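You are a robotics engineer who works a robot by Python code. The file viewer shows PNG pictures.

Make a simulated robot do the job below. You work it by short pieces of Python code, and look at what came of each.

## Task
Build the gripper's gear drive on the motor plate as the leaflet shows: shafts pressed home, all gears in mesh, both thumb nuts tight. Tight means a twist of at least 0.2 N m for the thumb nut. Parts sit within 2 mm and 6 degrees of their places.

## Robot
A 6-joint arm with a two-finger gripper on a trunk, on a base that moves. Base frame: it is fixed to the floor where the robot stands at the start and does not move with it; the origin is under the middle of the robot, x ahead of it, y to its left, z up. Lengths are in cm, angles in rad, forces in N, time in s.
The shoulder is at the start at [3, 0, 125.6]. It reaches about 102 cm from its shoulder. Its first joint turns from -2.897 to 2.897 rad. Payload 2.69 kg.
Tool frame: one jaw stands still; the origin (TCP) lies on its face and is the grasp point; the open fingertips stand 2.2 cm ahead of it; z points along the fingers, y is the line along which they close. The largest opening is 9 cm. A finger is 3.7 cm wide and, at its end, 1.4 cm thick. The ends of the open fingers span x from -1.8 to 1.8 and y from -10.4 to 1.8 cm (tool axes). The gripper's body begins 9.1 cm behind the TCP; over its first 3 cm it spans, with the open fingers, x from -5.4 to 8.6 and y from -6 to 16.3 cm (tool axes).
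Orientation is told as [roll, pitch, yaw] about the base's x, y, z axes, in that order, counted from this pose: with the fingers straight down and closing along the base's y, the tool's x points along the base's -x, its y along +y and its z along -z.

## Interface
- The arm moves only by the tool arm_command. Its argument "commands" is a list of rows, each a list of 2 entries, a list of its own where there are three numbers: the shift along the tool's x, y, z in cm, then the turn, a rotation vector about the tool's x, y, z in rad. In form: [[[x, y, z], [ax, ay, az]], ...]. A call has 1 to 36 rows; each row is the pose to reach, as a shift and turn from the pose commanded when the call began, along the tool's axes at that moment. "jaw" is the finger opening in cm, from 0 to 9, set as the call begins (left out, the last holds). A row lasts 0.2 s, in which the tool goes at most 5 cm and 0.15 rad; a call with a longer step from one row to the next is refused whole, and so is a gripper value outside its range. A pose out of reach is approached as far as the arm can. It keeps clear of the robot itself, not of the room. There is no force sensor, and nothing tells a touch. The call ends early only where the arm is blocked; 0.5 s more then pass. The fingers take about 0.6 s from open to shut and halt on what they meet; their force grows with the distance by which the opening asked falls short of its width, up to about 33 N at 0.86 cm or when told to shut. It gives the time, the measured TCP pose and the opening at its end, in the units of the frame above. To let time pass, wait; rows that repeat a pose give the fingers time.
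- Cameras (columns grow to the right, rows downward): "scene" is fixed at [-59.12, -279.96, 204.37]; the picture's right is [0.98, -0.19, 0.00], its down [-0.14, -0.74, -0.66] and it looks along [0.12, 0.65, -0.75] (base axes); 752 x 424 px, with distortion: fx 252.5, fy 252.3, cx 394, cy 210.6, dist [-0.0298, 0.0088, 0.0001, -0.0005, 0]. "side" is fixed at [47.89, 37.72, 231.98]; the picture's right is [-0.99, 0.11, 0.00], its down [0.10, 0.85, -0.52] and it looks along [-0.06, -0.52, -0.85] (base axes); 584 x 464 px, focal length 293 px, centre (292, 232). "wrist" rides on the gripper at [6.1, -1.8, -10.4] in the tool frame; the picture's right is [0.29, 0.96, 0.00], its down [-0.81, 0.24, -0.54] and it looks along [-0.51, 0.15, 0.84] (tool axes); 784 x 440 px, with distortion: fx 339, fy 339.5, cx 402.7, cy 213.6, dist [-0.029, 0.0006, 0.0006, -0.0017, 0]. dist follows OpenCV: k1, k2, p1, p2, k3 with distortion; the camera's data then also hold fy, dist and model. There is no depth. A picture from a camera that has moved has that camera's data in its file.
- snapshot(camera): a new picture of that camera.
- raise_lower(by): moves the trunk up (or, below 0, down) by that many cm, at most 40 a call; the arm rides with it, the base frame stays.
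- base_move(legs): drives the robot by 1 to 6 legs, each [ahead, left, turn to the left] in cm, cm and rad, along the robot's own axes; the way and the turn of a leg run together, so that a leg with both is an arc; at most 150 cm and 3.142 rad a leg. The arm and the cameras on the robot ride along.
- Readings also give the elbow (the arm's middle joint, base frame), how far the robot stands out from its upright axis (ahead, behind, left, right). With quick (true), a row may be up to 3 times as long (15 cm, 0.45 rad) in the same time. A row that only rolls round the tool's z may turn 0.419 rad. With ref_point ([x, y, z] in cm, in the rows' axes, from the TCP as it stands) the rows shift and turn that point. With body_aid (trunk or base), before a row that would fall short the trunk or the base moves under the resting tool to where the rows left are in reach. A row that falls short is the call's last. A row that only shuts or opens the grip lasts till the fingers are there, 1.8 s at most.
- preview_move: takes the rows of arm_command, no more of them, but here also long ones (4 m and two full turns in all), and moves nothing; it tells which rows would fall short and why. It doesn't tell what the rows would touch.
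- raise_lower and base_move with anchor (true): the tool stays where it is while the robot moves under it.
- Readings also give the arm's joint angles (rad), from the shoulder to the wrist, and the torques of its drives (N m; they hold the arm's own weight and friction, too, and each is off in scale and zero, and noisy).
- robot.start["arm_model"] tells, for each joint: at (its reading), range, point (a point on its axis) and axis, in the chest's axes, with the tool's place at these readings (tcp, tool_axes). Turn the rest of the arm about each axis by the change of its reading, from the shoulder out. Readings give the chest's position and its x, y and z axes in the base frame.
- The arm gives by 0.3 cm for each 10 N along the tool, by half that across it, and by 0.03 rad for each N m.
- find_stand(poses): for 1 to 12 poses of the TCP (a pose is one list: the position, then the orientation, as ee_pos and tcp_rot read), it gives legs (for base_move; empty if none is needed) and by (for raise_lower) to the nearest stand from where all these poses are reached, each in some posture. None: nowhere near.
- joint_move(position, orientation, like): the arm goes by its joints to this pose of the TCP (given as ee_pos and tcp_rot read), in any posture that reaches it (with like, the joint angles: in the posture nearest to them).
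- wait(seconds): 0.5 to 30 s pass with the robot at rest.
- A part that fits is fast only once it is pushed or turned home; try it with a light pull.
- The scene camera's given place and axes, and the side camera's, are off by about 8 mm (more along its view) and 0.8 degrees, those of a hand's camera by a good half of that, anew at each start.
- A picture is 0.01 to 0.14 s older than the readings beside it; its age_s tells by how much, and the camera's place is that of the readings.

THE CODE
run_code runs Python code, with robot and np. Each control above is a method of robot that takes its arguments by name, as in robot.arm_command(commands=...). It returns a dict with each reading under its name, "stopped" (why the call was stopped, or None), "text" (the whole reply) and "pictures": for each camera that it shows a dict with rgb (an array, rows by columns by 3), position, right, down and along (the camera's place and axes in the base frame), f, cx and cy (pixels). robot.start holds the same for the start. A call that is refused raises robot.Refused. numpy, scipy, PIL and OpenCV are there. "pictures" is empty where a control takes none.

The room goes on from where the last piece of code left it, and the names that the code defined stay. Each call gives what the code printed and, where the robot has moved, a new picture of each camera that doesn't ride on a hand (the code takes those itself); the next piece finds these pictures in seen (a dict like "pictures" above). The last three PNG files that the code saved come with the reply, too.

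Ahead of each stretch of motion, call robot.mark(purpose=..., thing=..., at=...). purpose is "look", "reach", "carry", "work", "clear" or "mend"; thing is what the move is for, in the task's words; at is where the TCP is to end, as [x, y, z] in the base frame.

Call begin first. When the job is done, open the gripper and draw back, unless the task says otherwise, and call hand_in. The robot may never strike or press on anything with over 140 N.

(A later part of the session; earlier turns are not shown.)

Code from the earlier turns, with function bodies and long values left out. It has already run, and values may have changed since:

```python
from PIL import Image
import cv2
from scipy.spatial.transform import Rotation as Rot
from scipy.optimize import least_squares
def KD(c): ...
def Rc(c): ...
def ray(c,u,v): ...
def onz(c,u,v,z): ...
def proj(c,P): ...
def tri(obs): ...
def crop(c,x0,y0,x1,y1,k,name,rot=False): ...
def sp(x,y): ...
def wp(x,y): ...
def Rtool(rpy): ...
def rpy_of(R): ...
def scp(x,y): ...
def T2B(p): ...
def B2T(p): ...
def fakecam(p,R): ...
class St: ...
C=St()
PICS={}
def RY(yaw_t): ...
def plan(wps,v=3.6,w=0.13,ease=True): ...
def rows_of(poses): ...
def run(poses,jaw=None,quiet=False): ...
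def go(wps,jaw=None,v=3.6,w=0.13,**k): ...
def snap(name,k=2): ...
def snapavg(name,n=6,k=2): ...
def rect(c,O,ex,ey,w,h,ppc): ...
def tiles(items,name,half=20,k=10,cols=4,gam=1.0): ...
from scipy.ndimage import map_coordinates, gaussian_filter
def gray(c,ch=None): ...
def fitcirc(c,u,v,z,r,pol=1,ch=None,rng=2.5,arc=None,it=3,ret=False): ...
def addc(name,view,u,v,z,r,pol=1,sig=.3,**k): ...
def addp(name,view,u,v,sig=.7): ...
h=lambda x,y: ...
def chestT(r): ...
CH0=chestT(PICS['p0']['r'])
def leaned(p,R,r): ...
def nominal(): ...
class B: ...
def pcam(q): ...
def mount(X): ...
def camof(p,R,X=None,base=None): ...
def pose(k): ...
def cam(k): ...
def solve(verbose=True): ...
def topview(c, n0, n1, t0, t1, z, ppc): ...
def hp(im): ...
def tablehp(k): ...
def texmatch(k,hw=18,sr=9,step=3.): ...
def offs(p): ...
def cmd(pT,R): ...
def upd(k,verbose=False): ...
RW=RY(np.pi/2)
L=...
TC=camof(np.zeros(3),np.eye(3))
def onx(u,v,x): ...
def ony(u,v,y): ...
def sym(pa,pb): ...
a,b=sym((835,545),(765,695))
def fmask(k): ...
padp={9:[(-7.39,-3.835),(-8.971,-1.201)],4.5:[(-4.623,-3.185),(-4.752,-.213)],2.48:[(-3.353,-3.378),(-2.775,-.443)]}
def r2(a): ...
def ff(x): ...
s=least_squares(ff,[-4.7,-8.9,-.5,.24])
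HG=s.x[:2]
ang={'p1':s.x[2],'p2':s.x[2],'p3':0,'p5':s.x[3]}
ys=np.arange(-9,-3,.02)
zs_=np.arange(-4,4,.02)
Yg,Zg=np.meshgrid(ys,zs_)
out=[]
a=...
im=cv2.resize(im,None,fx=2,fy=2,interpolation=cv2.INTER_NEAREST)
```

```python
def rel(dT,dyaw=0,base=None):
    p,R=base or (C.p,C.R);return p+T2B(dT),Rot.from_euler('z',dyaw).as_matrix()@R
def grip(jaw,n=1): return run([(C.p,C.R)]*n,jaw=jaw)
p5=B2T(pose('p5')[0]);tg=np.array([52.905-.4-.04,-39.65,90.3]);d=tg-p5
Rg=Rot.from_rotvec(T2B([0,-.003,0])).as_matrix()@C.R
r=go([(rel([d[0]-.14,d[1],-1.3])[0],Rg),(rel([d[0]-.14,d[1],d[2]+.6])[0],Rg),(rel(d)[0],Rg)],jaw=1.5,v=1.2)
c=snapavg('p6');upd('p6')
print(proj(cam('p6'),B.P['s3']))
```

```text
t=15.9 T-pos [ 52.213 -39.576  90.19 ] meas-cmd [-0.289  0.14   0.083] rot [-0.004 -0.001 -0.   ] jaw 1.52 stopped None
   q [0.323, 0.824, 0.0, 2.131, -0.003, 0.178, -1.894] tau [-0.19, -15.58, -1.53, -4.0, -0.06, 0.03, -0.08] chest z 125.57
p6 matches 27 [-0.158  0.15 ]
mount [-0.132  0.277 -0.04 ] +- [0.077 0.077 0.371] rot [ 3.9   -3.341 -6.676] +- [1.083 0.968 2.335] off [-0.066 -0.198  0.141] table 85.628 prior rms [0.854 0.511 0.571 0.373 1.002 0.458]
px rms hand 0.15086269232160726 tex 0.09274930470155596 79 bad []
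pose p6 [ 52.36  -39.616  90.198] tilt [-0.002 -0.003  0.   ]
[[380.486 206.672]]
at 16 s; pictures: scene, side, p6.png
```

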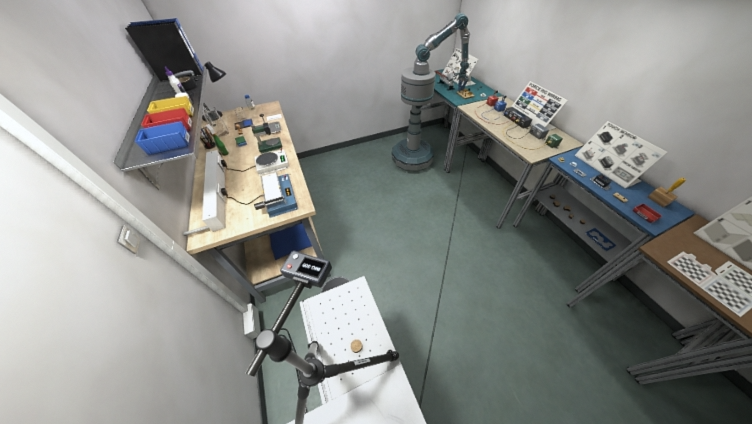

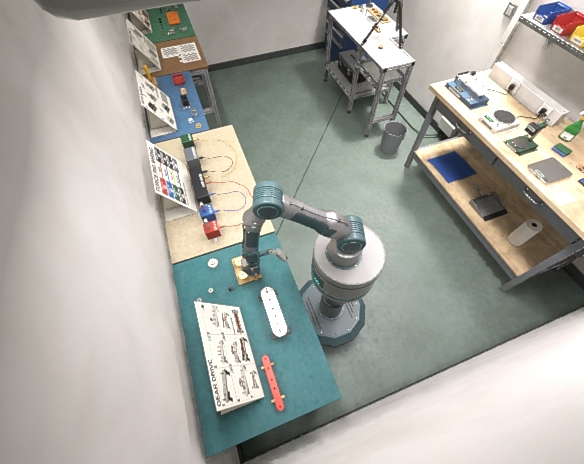

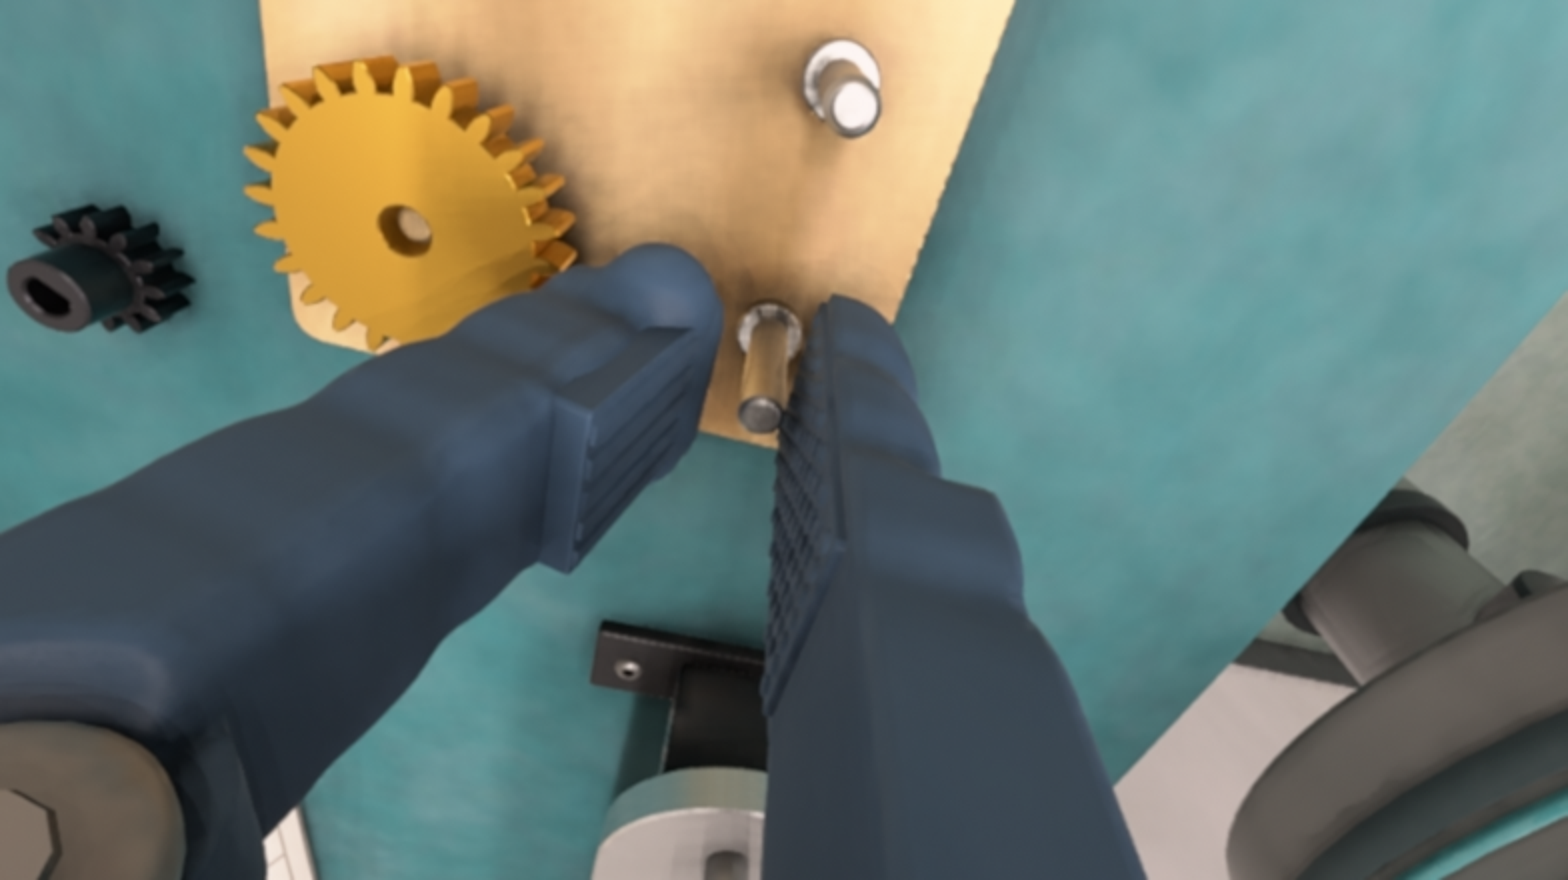

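```python
L=[addc('s3','p6',380.5,206.7,90.7,.39,1,ch=[1,0,0]),addc('s2','p6',427,52,90.8,.28,-1,ch=[0,0,1]),addc('y2','p6',202,114.5,89.2,.44),addc('c2','p6',421,40,87.5,.65,-1,ch=[0,0,1],arc=(130,350)),addc('c3','p6',385,166,87.5,.65,-1,ch=[0,0,1],arc=(150,30)),addc('pin','p6',24.5,145,87.8,.75,-1,ch=[1,0,0],arc=(200,70))]
tiles(L,'a.png',half=25,k=6,cols=6,gam=.8)
solve(False)
def intool(k,P): p,R=pose(k);return R.T@(np.array(P)-p)
for n in ['s3','c3']: print(n,B2T(B.P[n]),intool('p6',B.P[n]))
for n in ['s2','c2','y2','pin','h1','h2','h3']: print(n,B2T(B.P[n]))
```

```text
s3 p6 [380.158 207.036   0.391   0.128]
s2 p6 [427.238  53.133   0.283   0.215]
y2 p6 [202.118 115.163   0.446   0.278]
c2 p6 [420.343  41.021   0.642   0.13 ]
c3 p6 [384.684 166.611   0.66    0.21 ]
pin p6 [ 25.639 147.266   0.721   0.169]
mount [-0.132  0.278 -0.042] +- [0.077 0.076 0.371] rot [ 3.875 -3.352 -6.7  ] +- [1.079 0.966 2.335] off [-0.066 -0.198  0.141] table 85.63 prior rms [0.85  0.501 0.575 0.373 1.007 0.457]
px rms hand 0.14583335902550632 tex 0.09270168086304409 79 bad []
s3 [ 52.901 -39.643  90.77 ] [ 0.028 -0.546 -0.571]
c3 [ 52.896 -39.604  87.372] [-0.018 -0.531  2.827]
s2 [ 52.892 -44.65   90.859]
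c2 [ 52.924 -44.641  87.598]
y2 [ 59.416 -40.593  89.322]
pin [ 67.361 -36.542  87.759]
h1 [ 50.386 -13.594  91.634]
h2 [ 50.392 -17.238  91.625]
h3 [ 50.417 -22.065  91.591]
at 16 s; pictures: a.png
```

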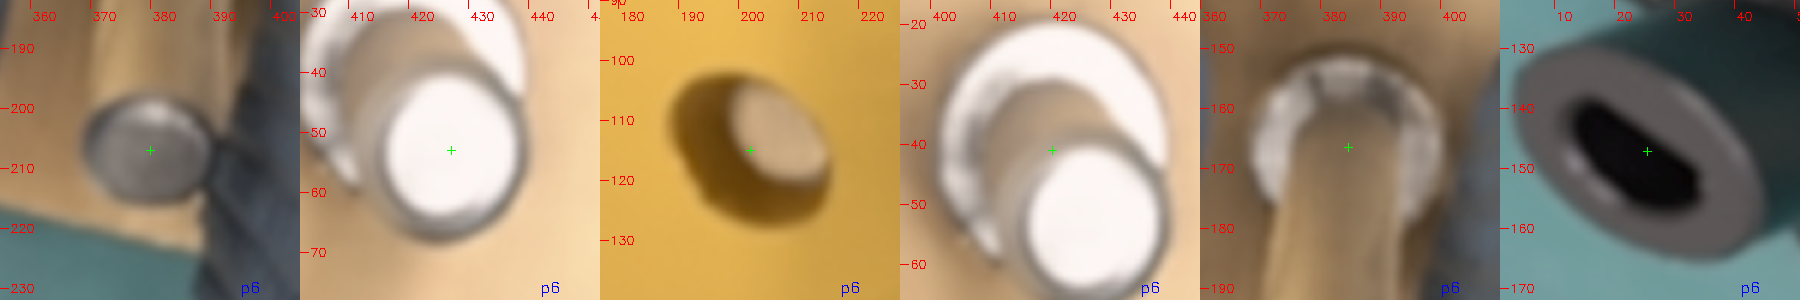

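```python
r=run([rel([.17,0,0])]*3,jaw=0)
c=snapavg('p7');c['contact']=True;upd('p7')
print(proj(cam('p7'),B.P['s3']))
```

```text
t=16.6 T-pos [ 52.524 -39.528  90.27 ] meas-cmd [-0.149  0.187  0.163] rot [-0.004  0.001 -0.   ] jaw 0.81 stopped None
   q [0.321, 0.826, 0.0, 2.124, -0.005, 0.187, -1.892] tau [-0.19, -15.04, -1.37, -4.51, -0.02, -0.09, -0.03] chest z 125.57
p7 matches 25 [-0.183  0.218]
mount [-0.124  0.293 -0.039] +- [0.074 0.073 0.371] rot [ 3.796 -3.191 -6.566] +- [1.027 0.918 2.298] off [-0.065 -0.188  0.142] table 85.636 prior rms [0.865 0.512 0.61  0.378 0.952 0.432]
px rms hand 0.14629295027096076 tex 0.09118473798571358 79 bad []
pose p7 [ 52.57  -39.628  90.194] tilt [-0.002 -0.001  0.   ]
[[386.062 209.325]]
at 17 s; pictures: scene, side, p7.png
```

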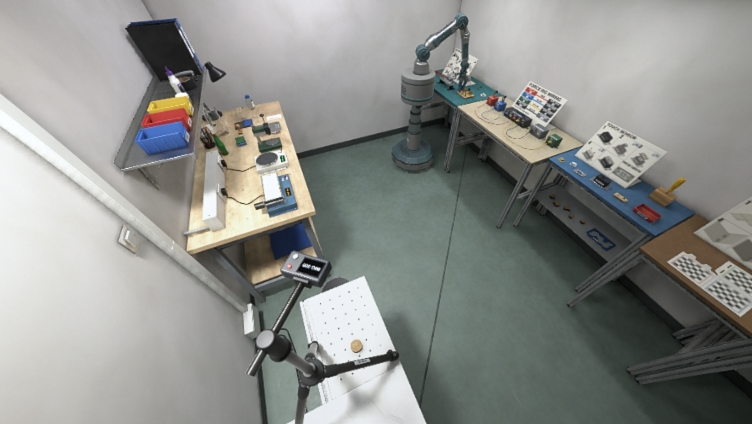

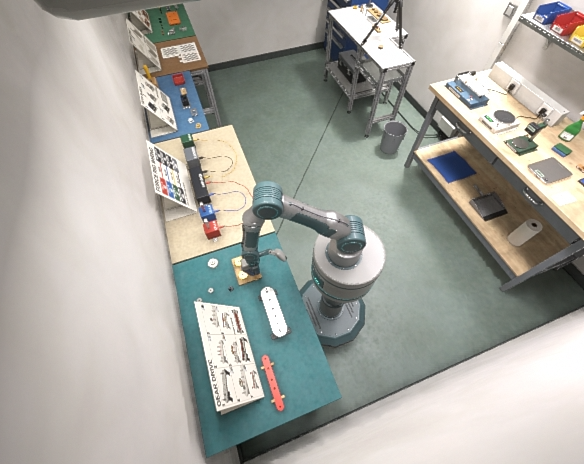

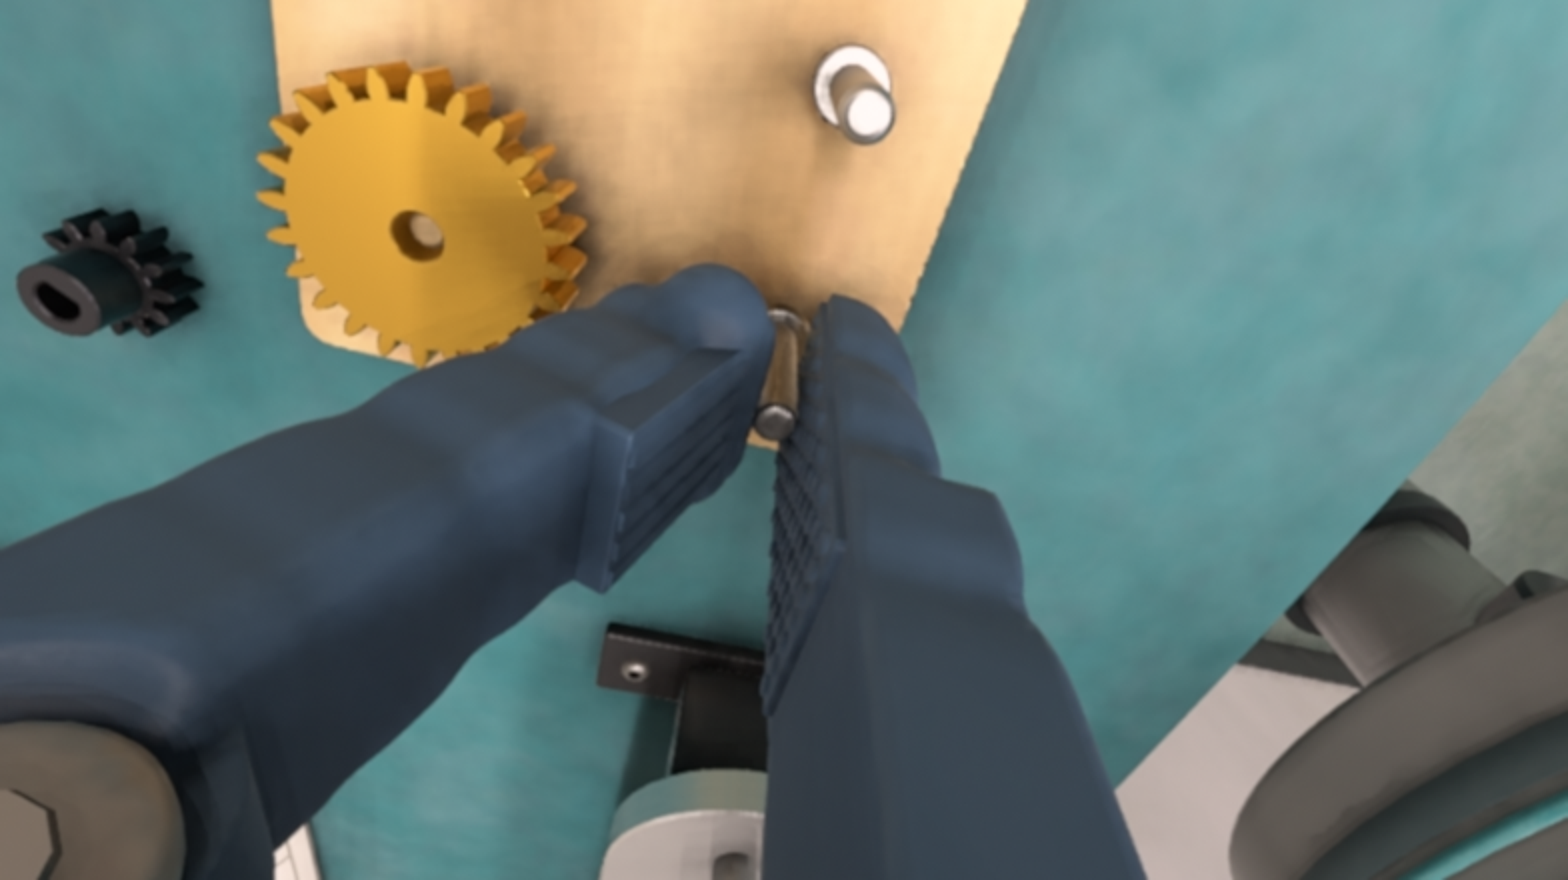

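```python
tg=[50.39-.32,-13.6,97.2]
robot.mark(purpose="carry",thing="shaft",at=T2B([tg[0],tg[1],94.8]).tolist())
ps=[rel([0,0,z]) for z in (.3,.9,1.8,3.2)]
sv=(C.p,C.R);C.p,C.R=ps[-1]
ps+=plan([cmd([52.2,-37,99],RW),cmd([51.2,-29,102.8],RW),cmd([50.3,-20,102.3],RW),cmd([tg[0],tg[1]-.3,99],RW),cmd(tg,RW)],v=3.2)
C.p,C.R=sv
r=run(ps)
c=snapavg('p8');upd('p8')
print([proj(cam('p8'),B.P[n]) for n in ['h1','h2','h3']])
crop(c,340,90,440,240,8,'a.png')
```

```text
t=20.9 T-pos [ 50.112 -13.851  97.01 ] meas-cmd [-0.004 -0.079  0.016] rot [-0.006 -0.002 -0.001] jaw 0.81 stopped None
   q [-0.295, 0.627, 0.0, 2.255, -0.014, 0.255, -1.267] tau [0.53, -13.38, -1.43, -4.92, -0.04, 0.02, -0.08] chest z 125.66
p8 matches 24 [-0.213  0.46 ]
mount [-0.102  0.225 -0.035] +- [0.067 0.068 0.371] rot [ 4.409 -2.272 -6.415] +- [0.957 0.86  1.751] off [-0.077 -0.246  0.117] table 85.599 prior rms [0.829 0.512 0.649 0.433 1.363 0.528]
px rms hand 0.1535089365999005 tex 0.09111457134476098 86 bad []
pose p8 [ 50.133 -13.803  96.999] tilt [-0.003 -0.003  0.001]
[array([[391.254, 151.55 ]]), array([[412.929,  76.876]]), array([[450.038, -52.542]])]
at 21 s; pictures: scene, side, p8.png, a.png
```

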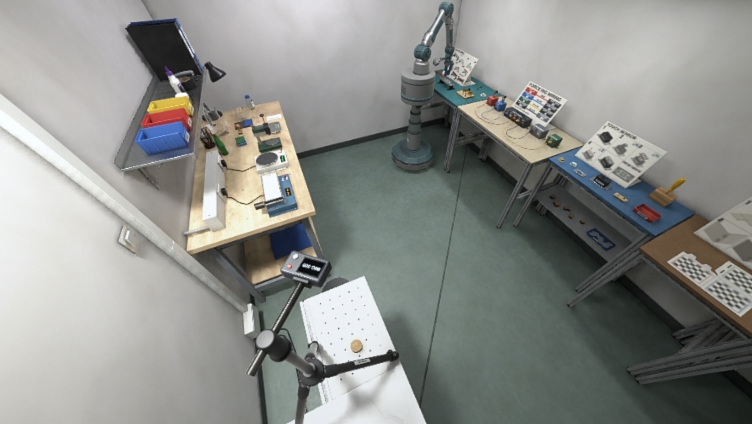

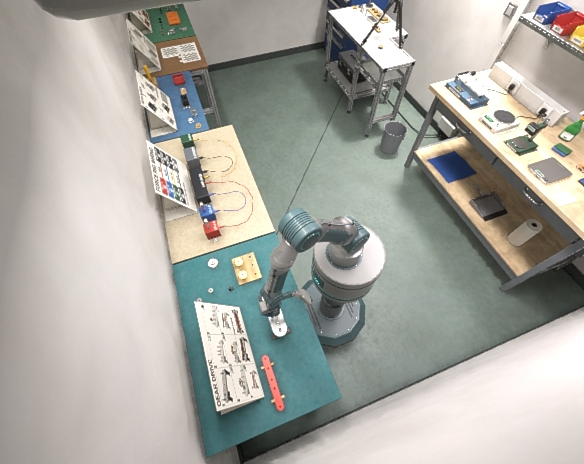

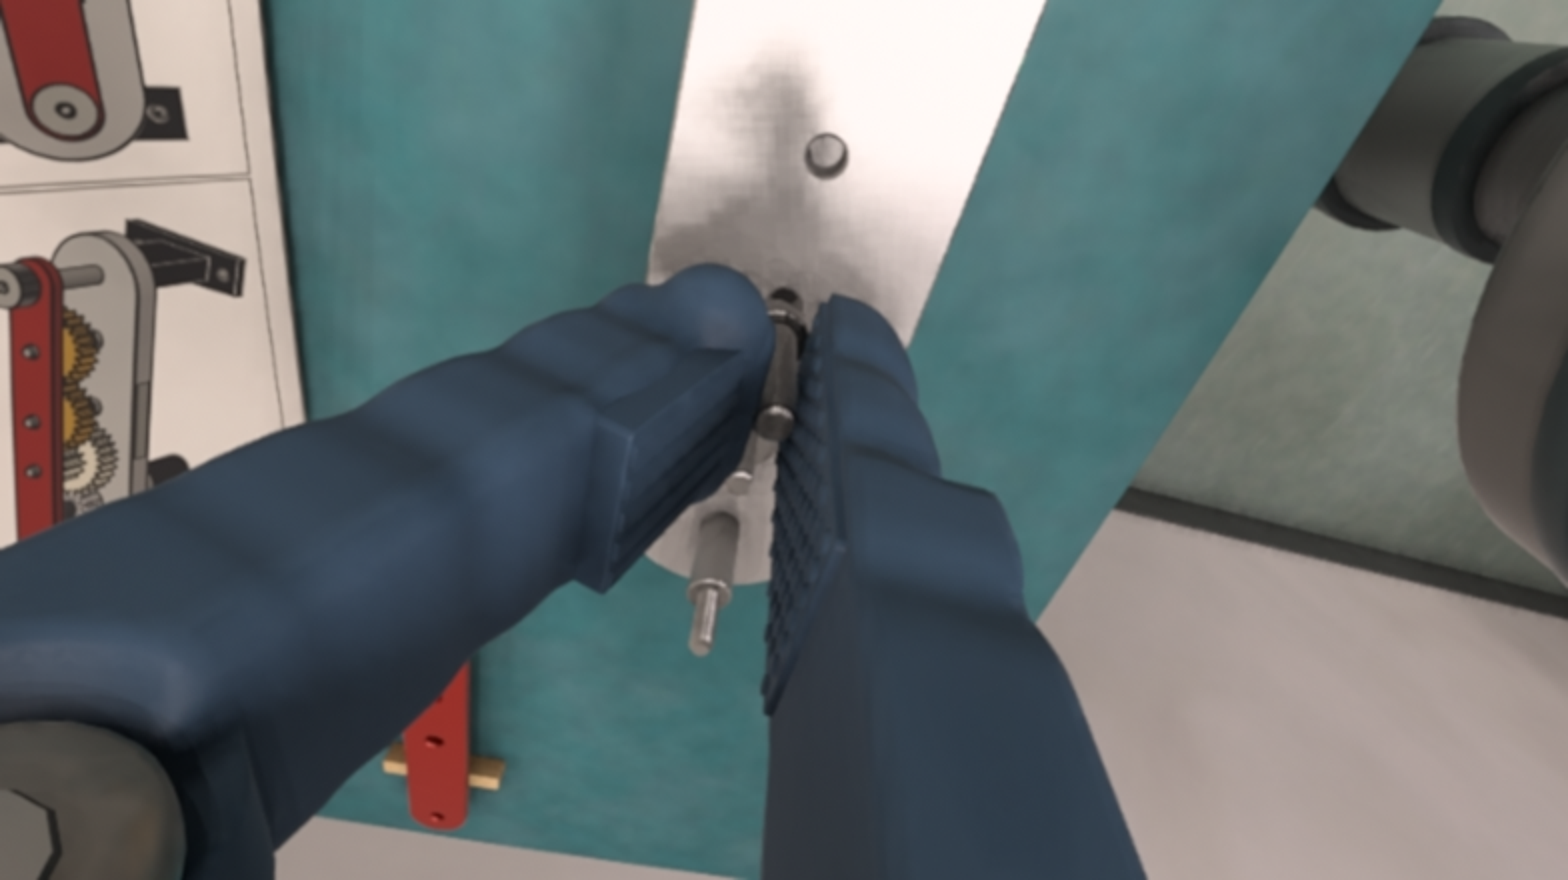

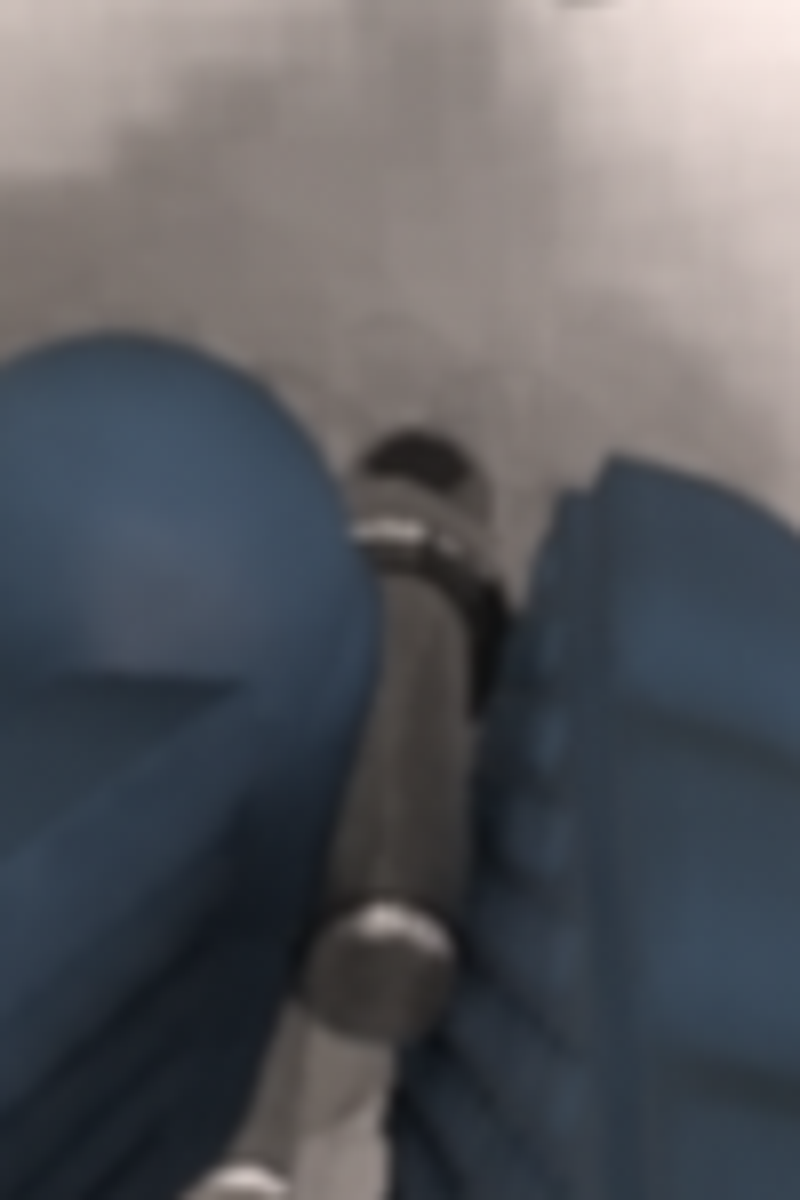

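```python
L=[addc('h2','p8',413,77.3,91.6,.48,1,rng=1.5),addc('h1','p8',391.8,152.3,91.6,.46,1,arc=(215,355),rng=1.5,sig=.6)]
a7=fitcirc(cam('p7'),387.5,210.5,90.77,.39,1,ch=[1,0,0]);a8=fitcirc(cam('p8'),387.5,210.5,97.57,.39,1,ch=[1,0,0]);print(a7,a8)
L+=[('p7',*a7[:2]),('p8',*a8[:2]),('p7',391,168),('p8',391,168),('p8',351,322),('p8',370,241),('p8',217,370.5),('p8',218,408)]
tiles(L,'a.png',half=20,k=9,cols=5,gam=.7)
solve(False)
for n in ['h1','h2','h3']: print(n,B2T(B.P[n]),intool('p8',B.P[n]))
TC=camof(np.zeros(3),np.eye(3))
def ontz(u,v,z): d=ray(TC,u,v);return TC['position']+d*(z-TC['position'][2])/d[2]
print('top in hand',ontz(*a7[:2],-.575),ontz(*a8[:2],-.575),'p7 pred',intool('p7',B.P['s3']),intool('p7',B.P['c3']))
```

```text
h2 p8 [412.799  77.854   0.488   0.094]
h1 p8 [391.684 152.94    0.476   0.232]
(np.float64(387.3485518072088), np.float64(210.69441281743195), np.float64(0.39410683833329296), np.float64(0.14487446177879895)) (np.float64(387.4320874561942), np.float64(210.59859742755344), np.float64(0.40049548781748195), np.float64(0.19489515894962883))
mount [-0.1    0.227 -0.035] +- [0.067 0.067 0.371] rot [ 4.423 -2.215 -6.356] +- [0.947 0.858 1.738] off [-0.077 -0.246  0.117] table 85.599 prior rms [0.824 0.514 0.656 0.438 1.375 0.506]
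px rms hand 0.17086586883971508 tex 0.09388517915049022 86 bad []
h1 [ 50.399 -13.502  91.585] [-0.324 -0.247  5.412]
h2 [ 50.414 -17.151  91.545] [ 3.325 -0.26   5.463]
h3 [ 50.446 -22.023  91.553] [ 8.197 -0.289  5.47 ]
top in hand [-0.025 -0.32  -0.575] [-0.02  -0.319 -0.575] p7 pred [ 0.014 -0.375 -0.57 ] [-0.038 -0.363  2.837]
at 21 s; pictures: a.png
```

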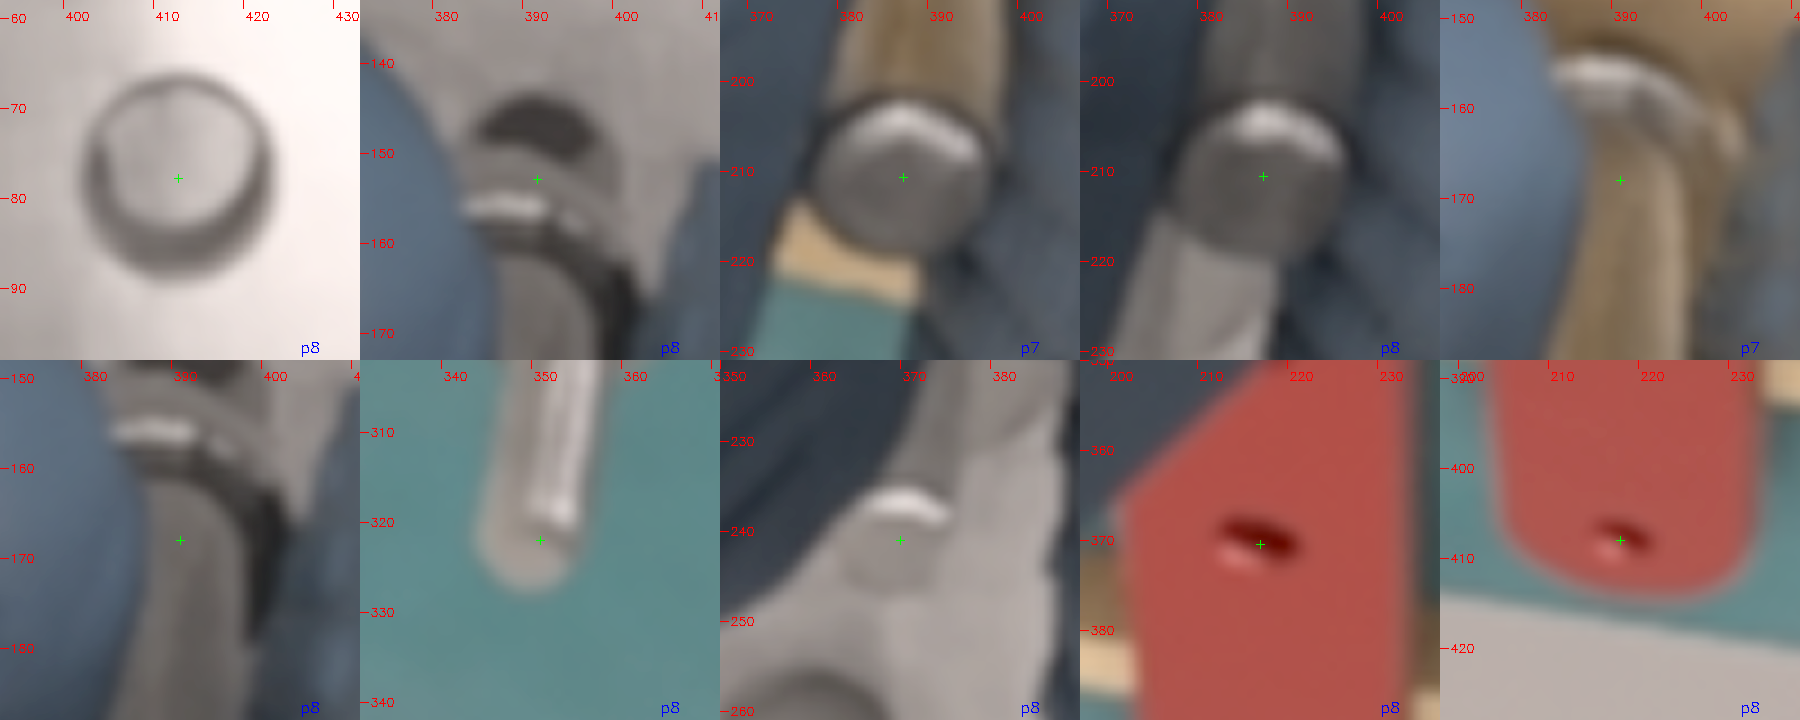

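```python
addp('b4','p8',216.3,370.7,.7);addp('b5','p8',217.6,408.4,.7);addp('pL','p8',349.4,322.7,.6);addp('pL','p3',324.4,340.5,.7);addp('mt','p8',369.0,241.3,.7);addp('mt','p3',335.2,295.7,.8);addp('mt','p4',323.8,413.0,.9)
addp('pR','p4',354.6,330.2,.7)
r=go([rel([-.08,.26,-.95])],v=.6)
c=snapavg('p9',k=0);upd('p9')
L=[addc('h2','p9',*proj(cam('p9'),B.P['h2'])[0],91.56,.48,1,rng=1.5)];solve(False)
for n in ['h1','h2','pL','pR','mt']: print(n,B2T(B.P[n]),intool('p9',B.P[n]))
tiles(L+[('p9',*proj(cam('p9'),B.P['h1'])[0])],'a.png',half=25,k=12,cols=2,gam=.7)
```

```text
t=22.0 T-pos [ 50.016 -13.364  96.14 ] meas-cmd [-0.02   0.148  0.096] rot [-0.008 -0.002 -0.001] jaw 0.81 stopped None
   q [-0.307, 0.649, 0.0, 2.25, -0.017, 0.237, -1.253] tau [0.62, -13.14, -1.41, -4.52, 0.05, 0.1, -0.12] chest z 125.66
p9 matches 36 [-0.076  0.06 ]
mount [-0.096  0.218 -0.035] +- [0.065 0.065 0.371] rot [ 4.439 -2.029 -6.258] +- [0.921 0.832 1.522] off [-0.081 -0.266  0.108] table 85.592 prior rms [0.803 0.558 0.659 0.46  1.337 0.533]
px rms hand 0.17372171676443138 tex 0.09019483565589326 99 bad []
pose p9 [ 50.08  -13.357  96.159] tilt [-0.003 -0.003 -0.   ]
h2 p9 [415.138  70.544   0.491   0.091]
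mount [-0.096  0.219 -0.035] +- [0.065 0.065 0.371] rot [ 4.431 -2.032 -6.263] +- [0.918 0.832 1.519] off [-0.081 -0.266  0.108] table 85.592 prior rms [0.803 0.561 0.659 0.458 1.336 0.532]
px rms hand 0.17392301149944214 tex 0.0904827348509798 99 bad []
h1 [ 50.402 -13.5    91.582] [ 0.125 -0.311  4.577]
h2 [ 50.418 -17.145  91.533] [ 3.77  -0.327  4.639]
pL [50.382 -5.854 95.938] [-7.505 -0.301  0.195]
pR [ 50.45  -26.418  96.188] [13.058 -0.371  0.016]
mt [50.416 -9.547 93.863] [-3.82  -0.33   2.283]
at 22 s; pictures: scene, side, a.png
```

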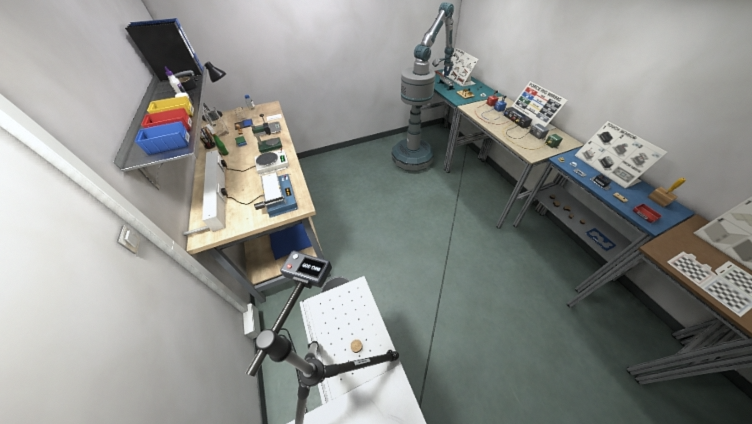

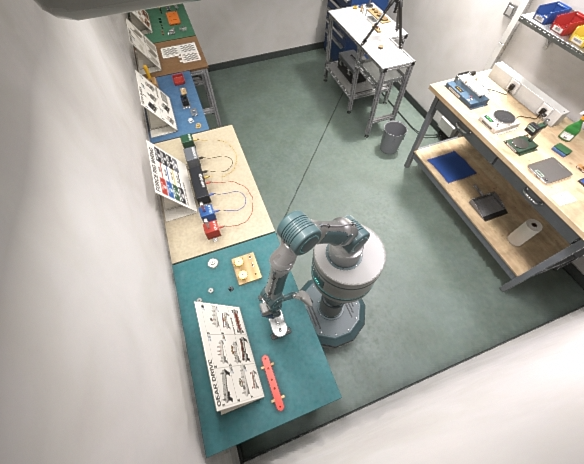

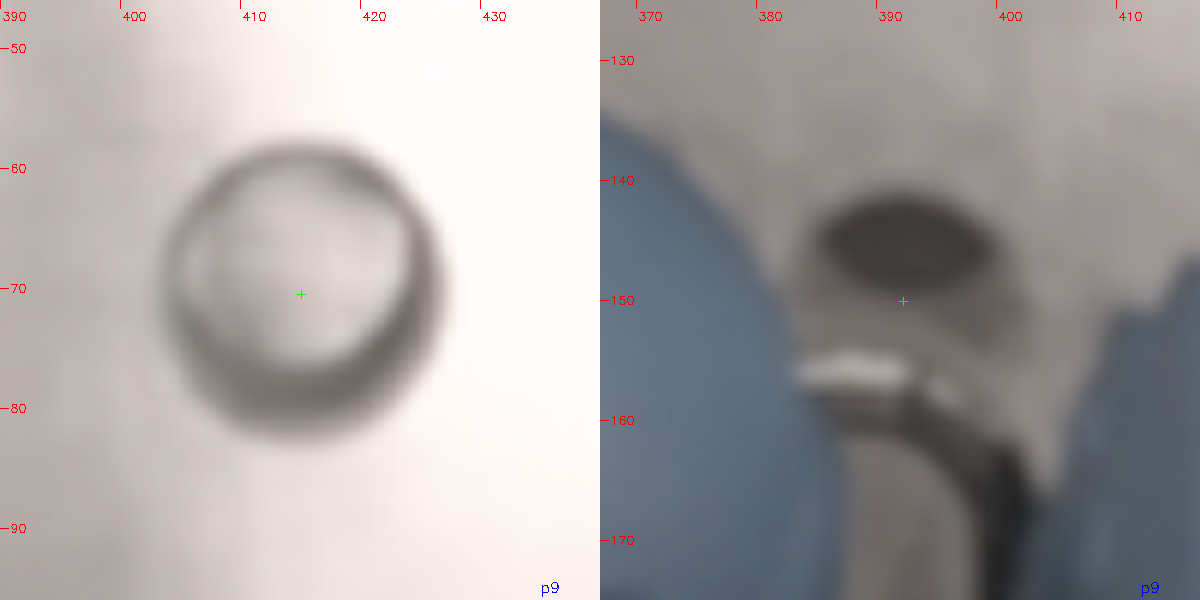

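```python
AM=robot.start['arm_model'];JI=[0,1,3,4,5,6]
def fk(q,jac=False):
    p=np.array(AM['tcp'],float);R=np.array(AM['tool_axes'],float).T
    for j in JI[::-1]:
        a=np.array(AM['axis'][j]);a=a/np.linalg.norm(a);Q=Rot.from_rotvec(a*(q[j]-AM['at'][j])).as_matrix();o=np.array(AM['point'][j]);p=o+Q@(p-o);R=Q@R
    return p,R
def ik(p,R,q0):
    def f(x):
        q=np.zeros(7);q[JI]=x;a,b=fk(q);return np.r_[a-p,30*Rot.from_matrix(b@R.T).as_rotvec()]
    q=np.zeros(7);q[JI]=least_squares(f,np.array(q0)[JI]).x;return q
def jacob(q):
    p0,R0_=fk(q);J=np.zeros((6,6))
    for i,j in enumerate(JI):
        d=np.array(q,float);d[j]+=1e-5;a,b=fk(d);J[:,i]=np.r_[a-p0,Rot.from_matrix(b@R0_.T).as_rotvec()]/1e-5
    return J
for k in ['p0','p1','p2','p3','p4','p5','p6','p7','p8','p9']:
    c=PICS[k];qc=ik(CH0[1].T@(c['cp']-CH0[0]),CH0[1].T@c['cR'],c['q']);pc,Rch=chestT(c['r']);pf,Rf=fk(c['q'])
    print(k,'dq',np.round((c['q']-qc)[JI]*1000,1),'BA-fk',B2T(pose(k)[0]-(pc+Rch@pf)),'BA-leaned',B2T(pose(k)[0]-leaned(c['cp'],c['cR'],c['r'])[0]),'chest',B2T(pc))
```

```text
p0 dq [  3.1 -11.7  15.8   0.4  -7.1  -3.2] BA-fk [ 0.341 -0.218 -0.138] BA-leaned [-0. -0. -0.] chest [  8.148 -25.883 125.52 ]
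p1 dq [  2.8 -11.1   9.7   0.2   1.3  -3.9] BA-fk [ 0.355 -0.316  0.011] BA-leaned [-0.029 -0.227  0.256] chest [  8.188 -25.635 125.48 ]
p2 dq [ -3.3 -12.1   7.4  -2.6   1.4   7.1] BA-fk [ 0.289 -0.297 -0.067] BA-leaned [ 0.001 -0.224  0.264] chest [  8.204 -25.402 125.56 ]
p3 dq [ -0.5 -14.   10.3  -1.3   2.4   2.8] BA-fk [ 0.263 -0.303 -0.117] BA-leaned [-0.09  -0.282  0.223] chest [  8.195 -25.441 125.56 ]
p4 dq [ 1.5 -9.4 10.9  0.5 -1.6 -2.2] BA-fk [ 0.382 -0.319 -0.178] BA-leaned [ 0.03  -0.251  0.022] chest [  8.101 -25.614 125.61 ]
p5 dq [ -1.  -11.   12.4  -6.7   0.4   6.9] BA-fk [ 0.368 -0.261 -0.205] BA-leaned [-0.009 -0.131  0.105] chest [  8.152 -25.616 125.61 ]
p6 dq [ -0.7 -10.7  19.  -14.6 -12.6  16.5] BA-fk [ 0.115 -0.207 -0.222] BA-leaned [-0.329 -0.09   0.036] chest [  8.358 -25.615 125.57 ]
p7 dq [ -1.5  -9.9  16.8 -16.3  -7.2  17. ] BA-fk [ 0.193 -0.259 -0.223] BA-leaned [-0.268 -0.112  0.024] chest [  8.336 -25.62  125.57 ]
p8 dq [  1.5  -7.9  13.4 -20.1  -6.1  18.5] BA-fk [ 0.218 -0.267 -0.214] BA-leaned [-0.131 -0.562 -0.071] chest [  8.313 -25.254 125.66 ]
p9 dq [ -3.8 -10.4  12.1 -23.5  -3.3  26.3] BA-fk [ 0.222 -0.305 -0.226] BA-leaned [-0.099 -0.377  0.042] chest [  8.305 -25.242 125.66 ]
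at 22 s; pictures: none, as the robot has not moved
```

```python
def force(r,r0):
    # force of the world on the tool, table frame, from the change in drive torques
    q=np.array(r['joint angles']);J=jacob(q)[:3]/100;dt=(np.array(r['joint torques'])-np.array(r0['joint torques']))[JI]
    wt=np.array([1,.7,1,2,2,2.]);F=np.linalg.lstsq(J.T*wt[:,None],-dt*wt,rcond=None)[0];return B2T(chestT(r)[1]@F)
r0=C.last
b=(C.p,C.R)
r=run([rel([-.15,0,0][::-1][::-1][1:2]+[-.15,-.1],base=b),rel([0,-.15,-.35],base=b),rel([0,-.15,-.6],base=b),rel([0,-.15,-.8],base=b),rel([0,-.15,-.95],base=b)])
print('F',force(r,r0))
c=snapavg('p10',k=0);c['contact']=True;upd('p10')
for n in ['h1']: print(n,B2T(B.P[n]),intool('p10',B.P[n]))
tiles([('p9',390,180),('p10',390,180)],'a.png',half=50,k=8,cols=2,gam=.7)
```

```text
t=23.3 T-pos [ 49.895 -13.478  95.33 ] meas-cmd [-0.141  0.184  0.236] rot [-0.008  0.003 -0.   ] jaw 0.81 stopped None
   q [-0.304, 0.674, 0.0, 2.244, -0.021, 0.223, -1.251] tau [-0.18, -12.92, -1.42, -5.69, 0.03, -0.79, -0.08] chest z 125.62
F [-2.418 -2.655  3.267]
p10 matches 34 [-0.008  0.195]
mount [-0.102  0.218 -0.038] +- [0.064 0.064 0.371] rot [ 4.519 -2.033 -6.029] +- [0.908 0.821 1.448] off [-0.084 -0.269  0.11 ] table 85.602 prior rms [0.82  0.541 0.688 0.453 1.278 0.511]
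px rms hand 0.1737663233268552 tex 0.09003013694479023 99 bad []
pose p10 [ 50.004 -13.541  95.263] tilt [-0.004  0.001 -0.   ]
h1 [ 50.394 -13.501  91.592] [-0.056 -0.393  3.671]
at 23 s; pictures: scene, side, a.png
```

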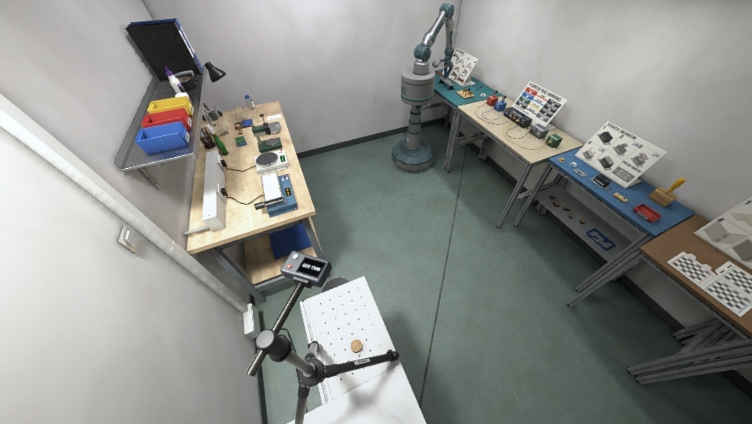

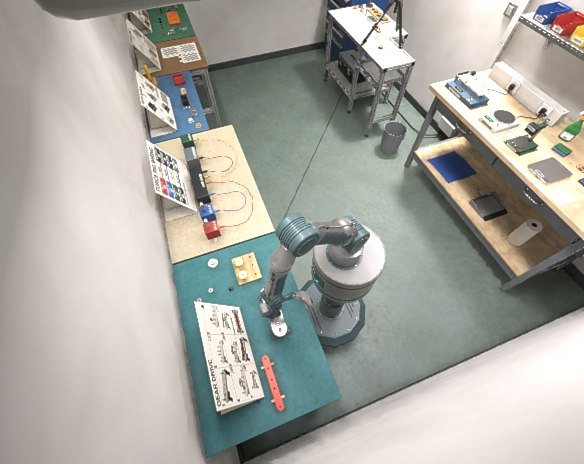

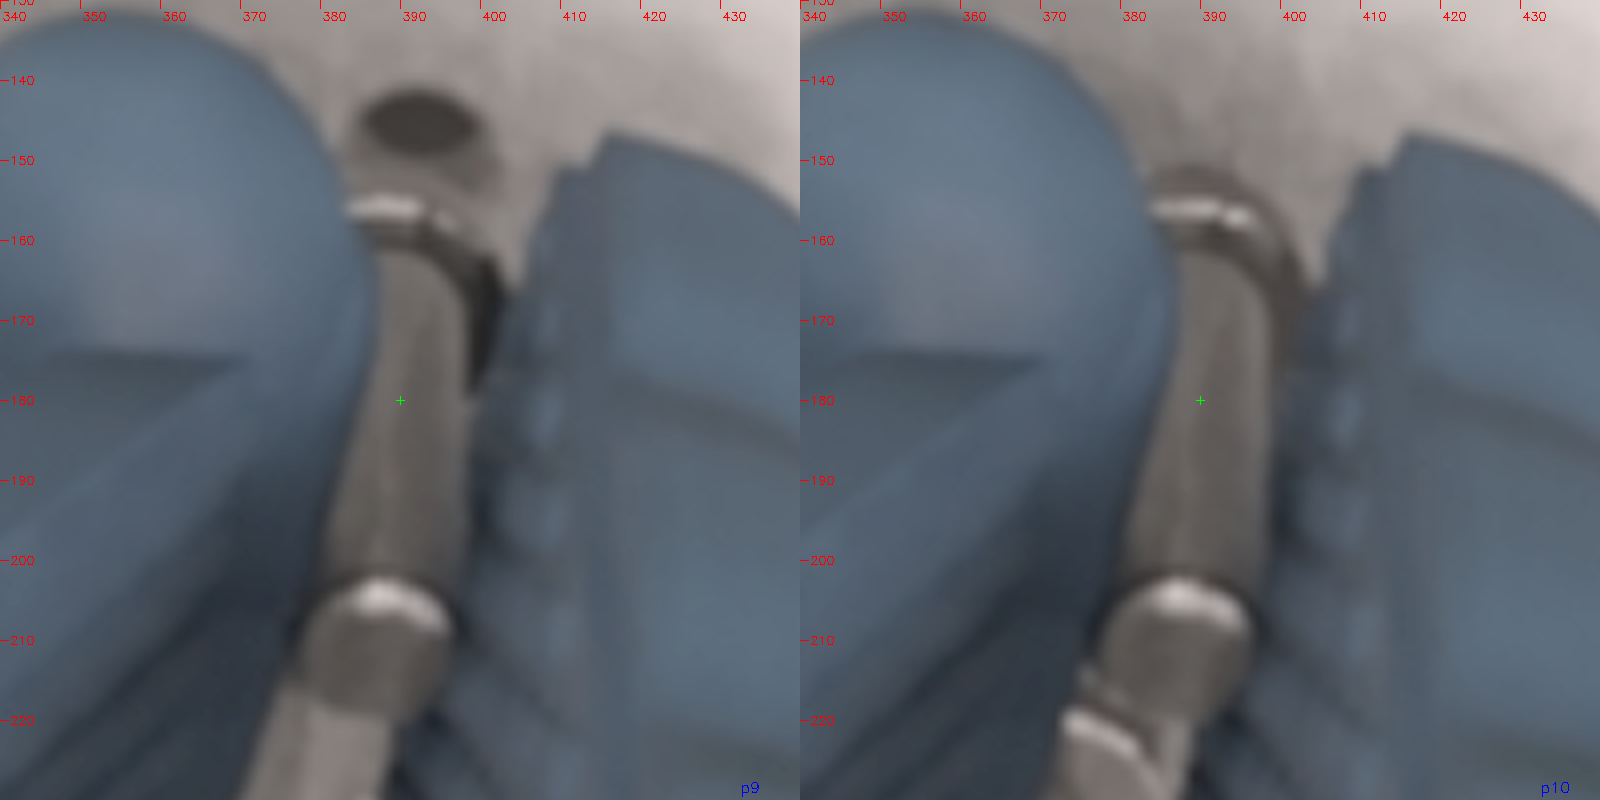

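```python
robot.mark(purpose="work",thing="shaft (press home)",at=T2B([50.05,-13.54,94.7]).tolist())
b=(C.p,C.R)
r=run([rel([0,0,z],base=b) for z in (-.3,-.6,-.9,-1.15)])
print('F',force(r,r0))
def chk(k,n=None):
    c=snapavg(k,k=0);c['contact']=True;upd(k);return c
c=chk('p11')
print(intool('p11',B.P['h1']))
tiles([('p10',390,180),('p11',390,180)],'a.png',half=50,k=8,cols=2,gam=.7)
```

```text
t=24.3 T-pos [ 49.975 -13.57   94.79 ] meas-cmd [-0.061  0.092  0.846] rot [-0.006  0.003 -0.   ] jaw 0.81 stopped None
   q [-0.304, 0.693, 0.0, 2.236, -0.016, 0.213, -1.257] tau [0.38, -8.21, -1.25, -5.2, 0.08, -1.57, -0.1] chest z 125.56
F [-5.185 -2.184 17.268]
p11 matches 22 [0.054 0.07 ]
mount [-0.108  0.222 -0.039] +- [0.063 0.064 0.371] rot [ 4.643 -1.995 -5.849] +- [0.901 0.813 1.399] off [-0.086 -0.275  0.117] table 85.621 prior rms [0.828 0.523 0.682 0.446 1.232 0.489]
px rms hand 0.17303834624599684 tex 0.08973385137036871 100 bad []
pose p11 [ 50.033 -13.546  94.67 ] tilt [-0.004  0.001  0.   ]
[-0.049 -0.352  3.06 ]
at 24 s; pictures: scene, side, a.png
```

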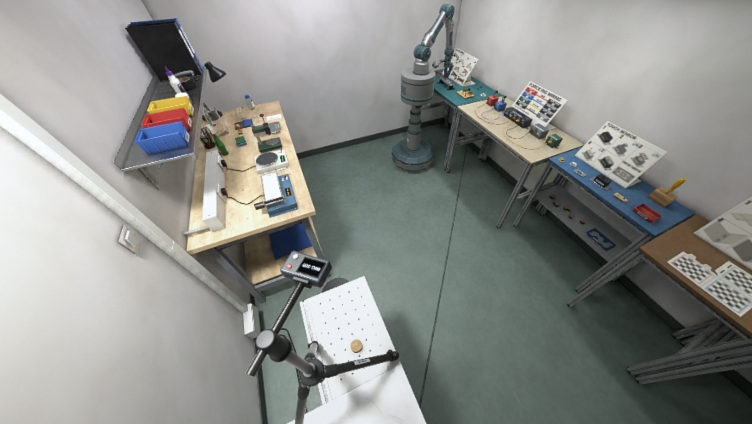

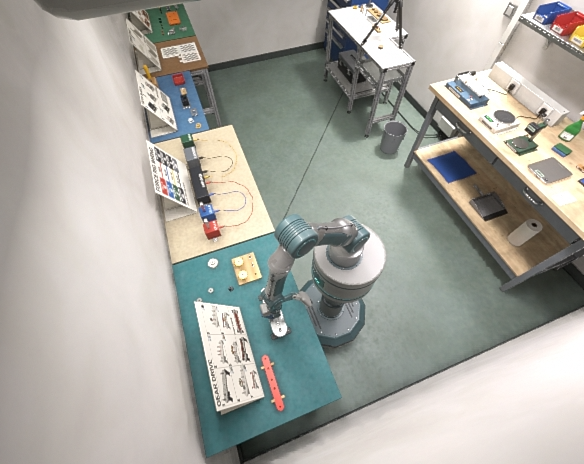

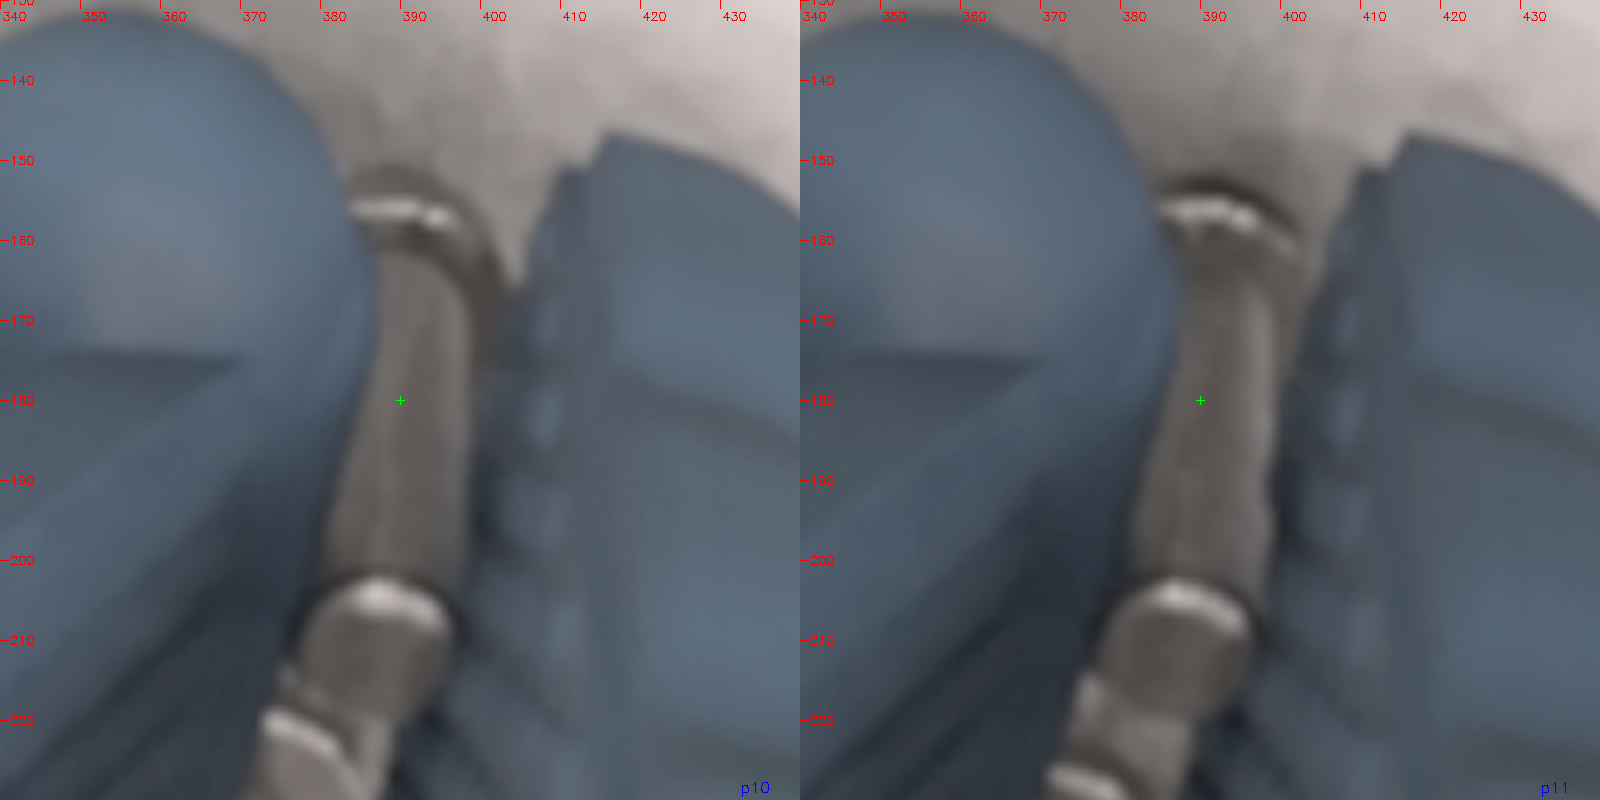

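```python
b=(C.p,C.R)
r=run([rel([0,0,z],base=b) for z in (-.3,-.6)])
print('F',force(r,r0))
c=chk('p12');print(intool('p12',B.P['h1']))
b=(C.p,C.R)
r=run([rel([0,0,z],base=b) for z in (.6,1.1,1.35)])
print('F',force(r,r0))
c=chk('p13');print(intool('p13',B.P['h1']))
tiles([('p11',390,180),('p12',390,180),('p13',390,180)],'a.png',half=45,k=7,cols=3,gam=.7)
```

```text
t=25.0 T-pos [ 49.896 -13.726  94.16 ] meas-cmd [-0.14  -0.063  0.816] rot [-0.006  0.002 -0.001] jaw 0.81 stopped None
   q [-0.302, 0.705, 0.0, 2.236, -0.014, 0.197, -1.26] tau [0.59, -7.72, -1.62, -4.21, -0.02, -1.05, -0.05] chest z 125.55
F [-3.491 -1.028 16.884]
p12 matches 20 [ 0.066 -0.068]
mount [-0.12   0.229 -0.032] +- [0.063 0.064 0.371] rot [ 4.498 -2.181 -5.562] +- [0.896 0.806 1.362] off [-0.09  -0.281  0.112] table 85.612 prior rms [0.923 0.551 0.673 0.424 1.194 0.468]
px rms hand 0.17232300395092096 tex 0.09253426373038565 100 bad []
pose p12 [ 50.031 -13.546  94.167] tilt [-0.002 -0.002  0.   ]
[-0.036 -0.334  2.57 ]
t=26.0 T-pos [ 49.951 -13.543  94.35 ] meas-cmd [-0.085  0.119 -0.344] rot [-0.007  0.003 -0.001] jaw 0.81 stopped None
   q [-0.305, 0.693, 0.0, 2.246, -0.023, 0.199, -1.248] tau [-1.03, -16.89, -1.21, -4.55, -0.02, 0.18, -0.07] chest z 125.54
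F [ 2.295 -3.318 -9.722]
p13 matches 32 [-0.059  0.211]
mount [-0.121  0.228 -0.031] +- [0.063 0.063 0.371] rot [ 4.479 -2.185 -5.504] +- [0.892 0.801 1.335] off [-0.09  -0.281  0.111] table 85.611 prior rms [0.903 0.544 0.665 0.413 1.15  0.453]
px rms hand 0.17261033958336847 tex 0.09221730571157138 100 bad []
pose p13 [ 50.006 -13.541  94.406] tilt [-0.004 -0.001  0.   ]
[-0.039 -0.361  2.811]
at 26 s; pictures: scene, side, a.png
```

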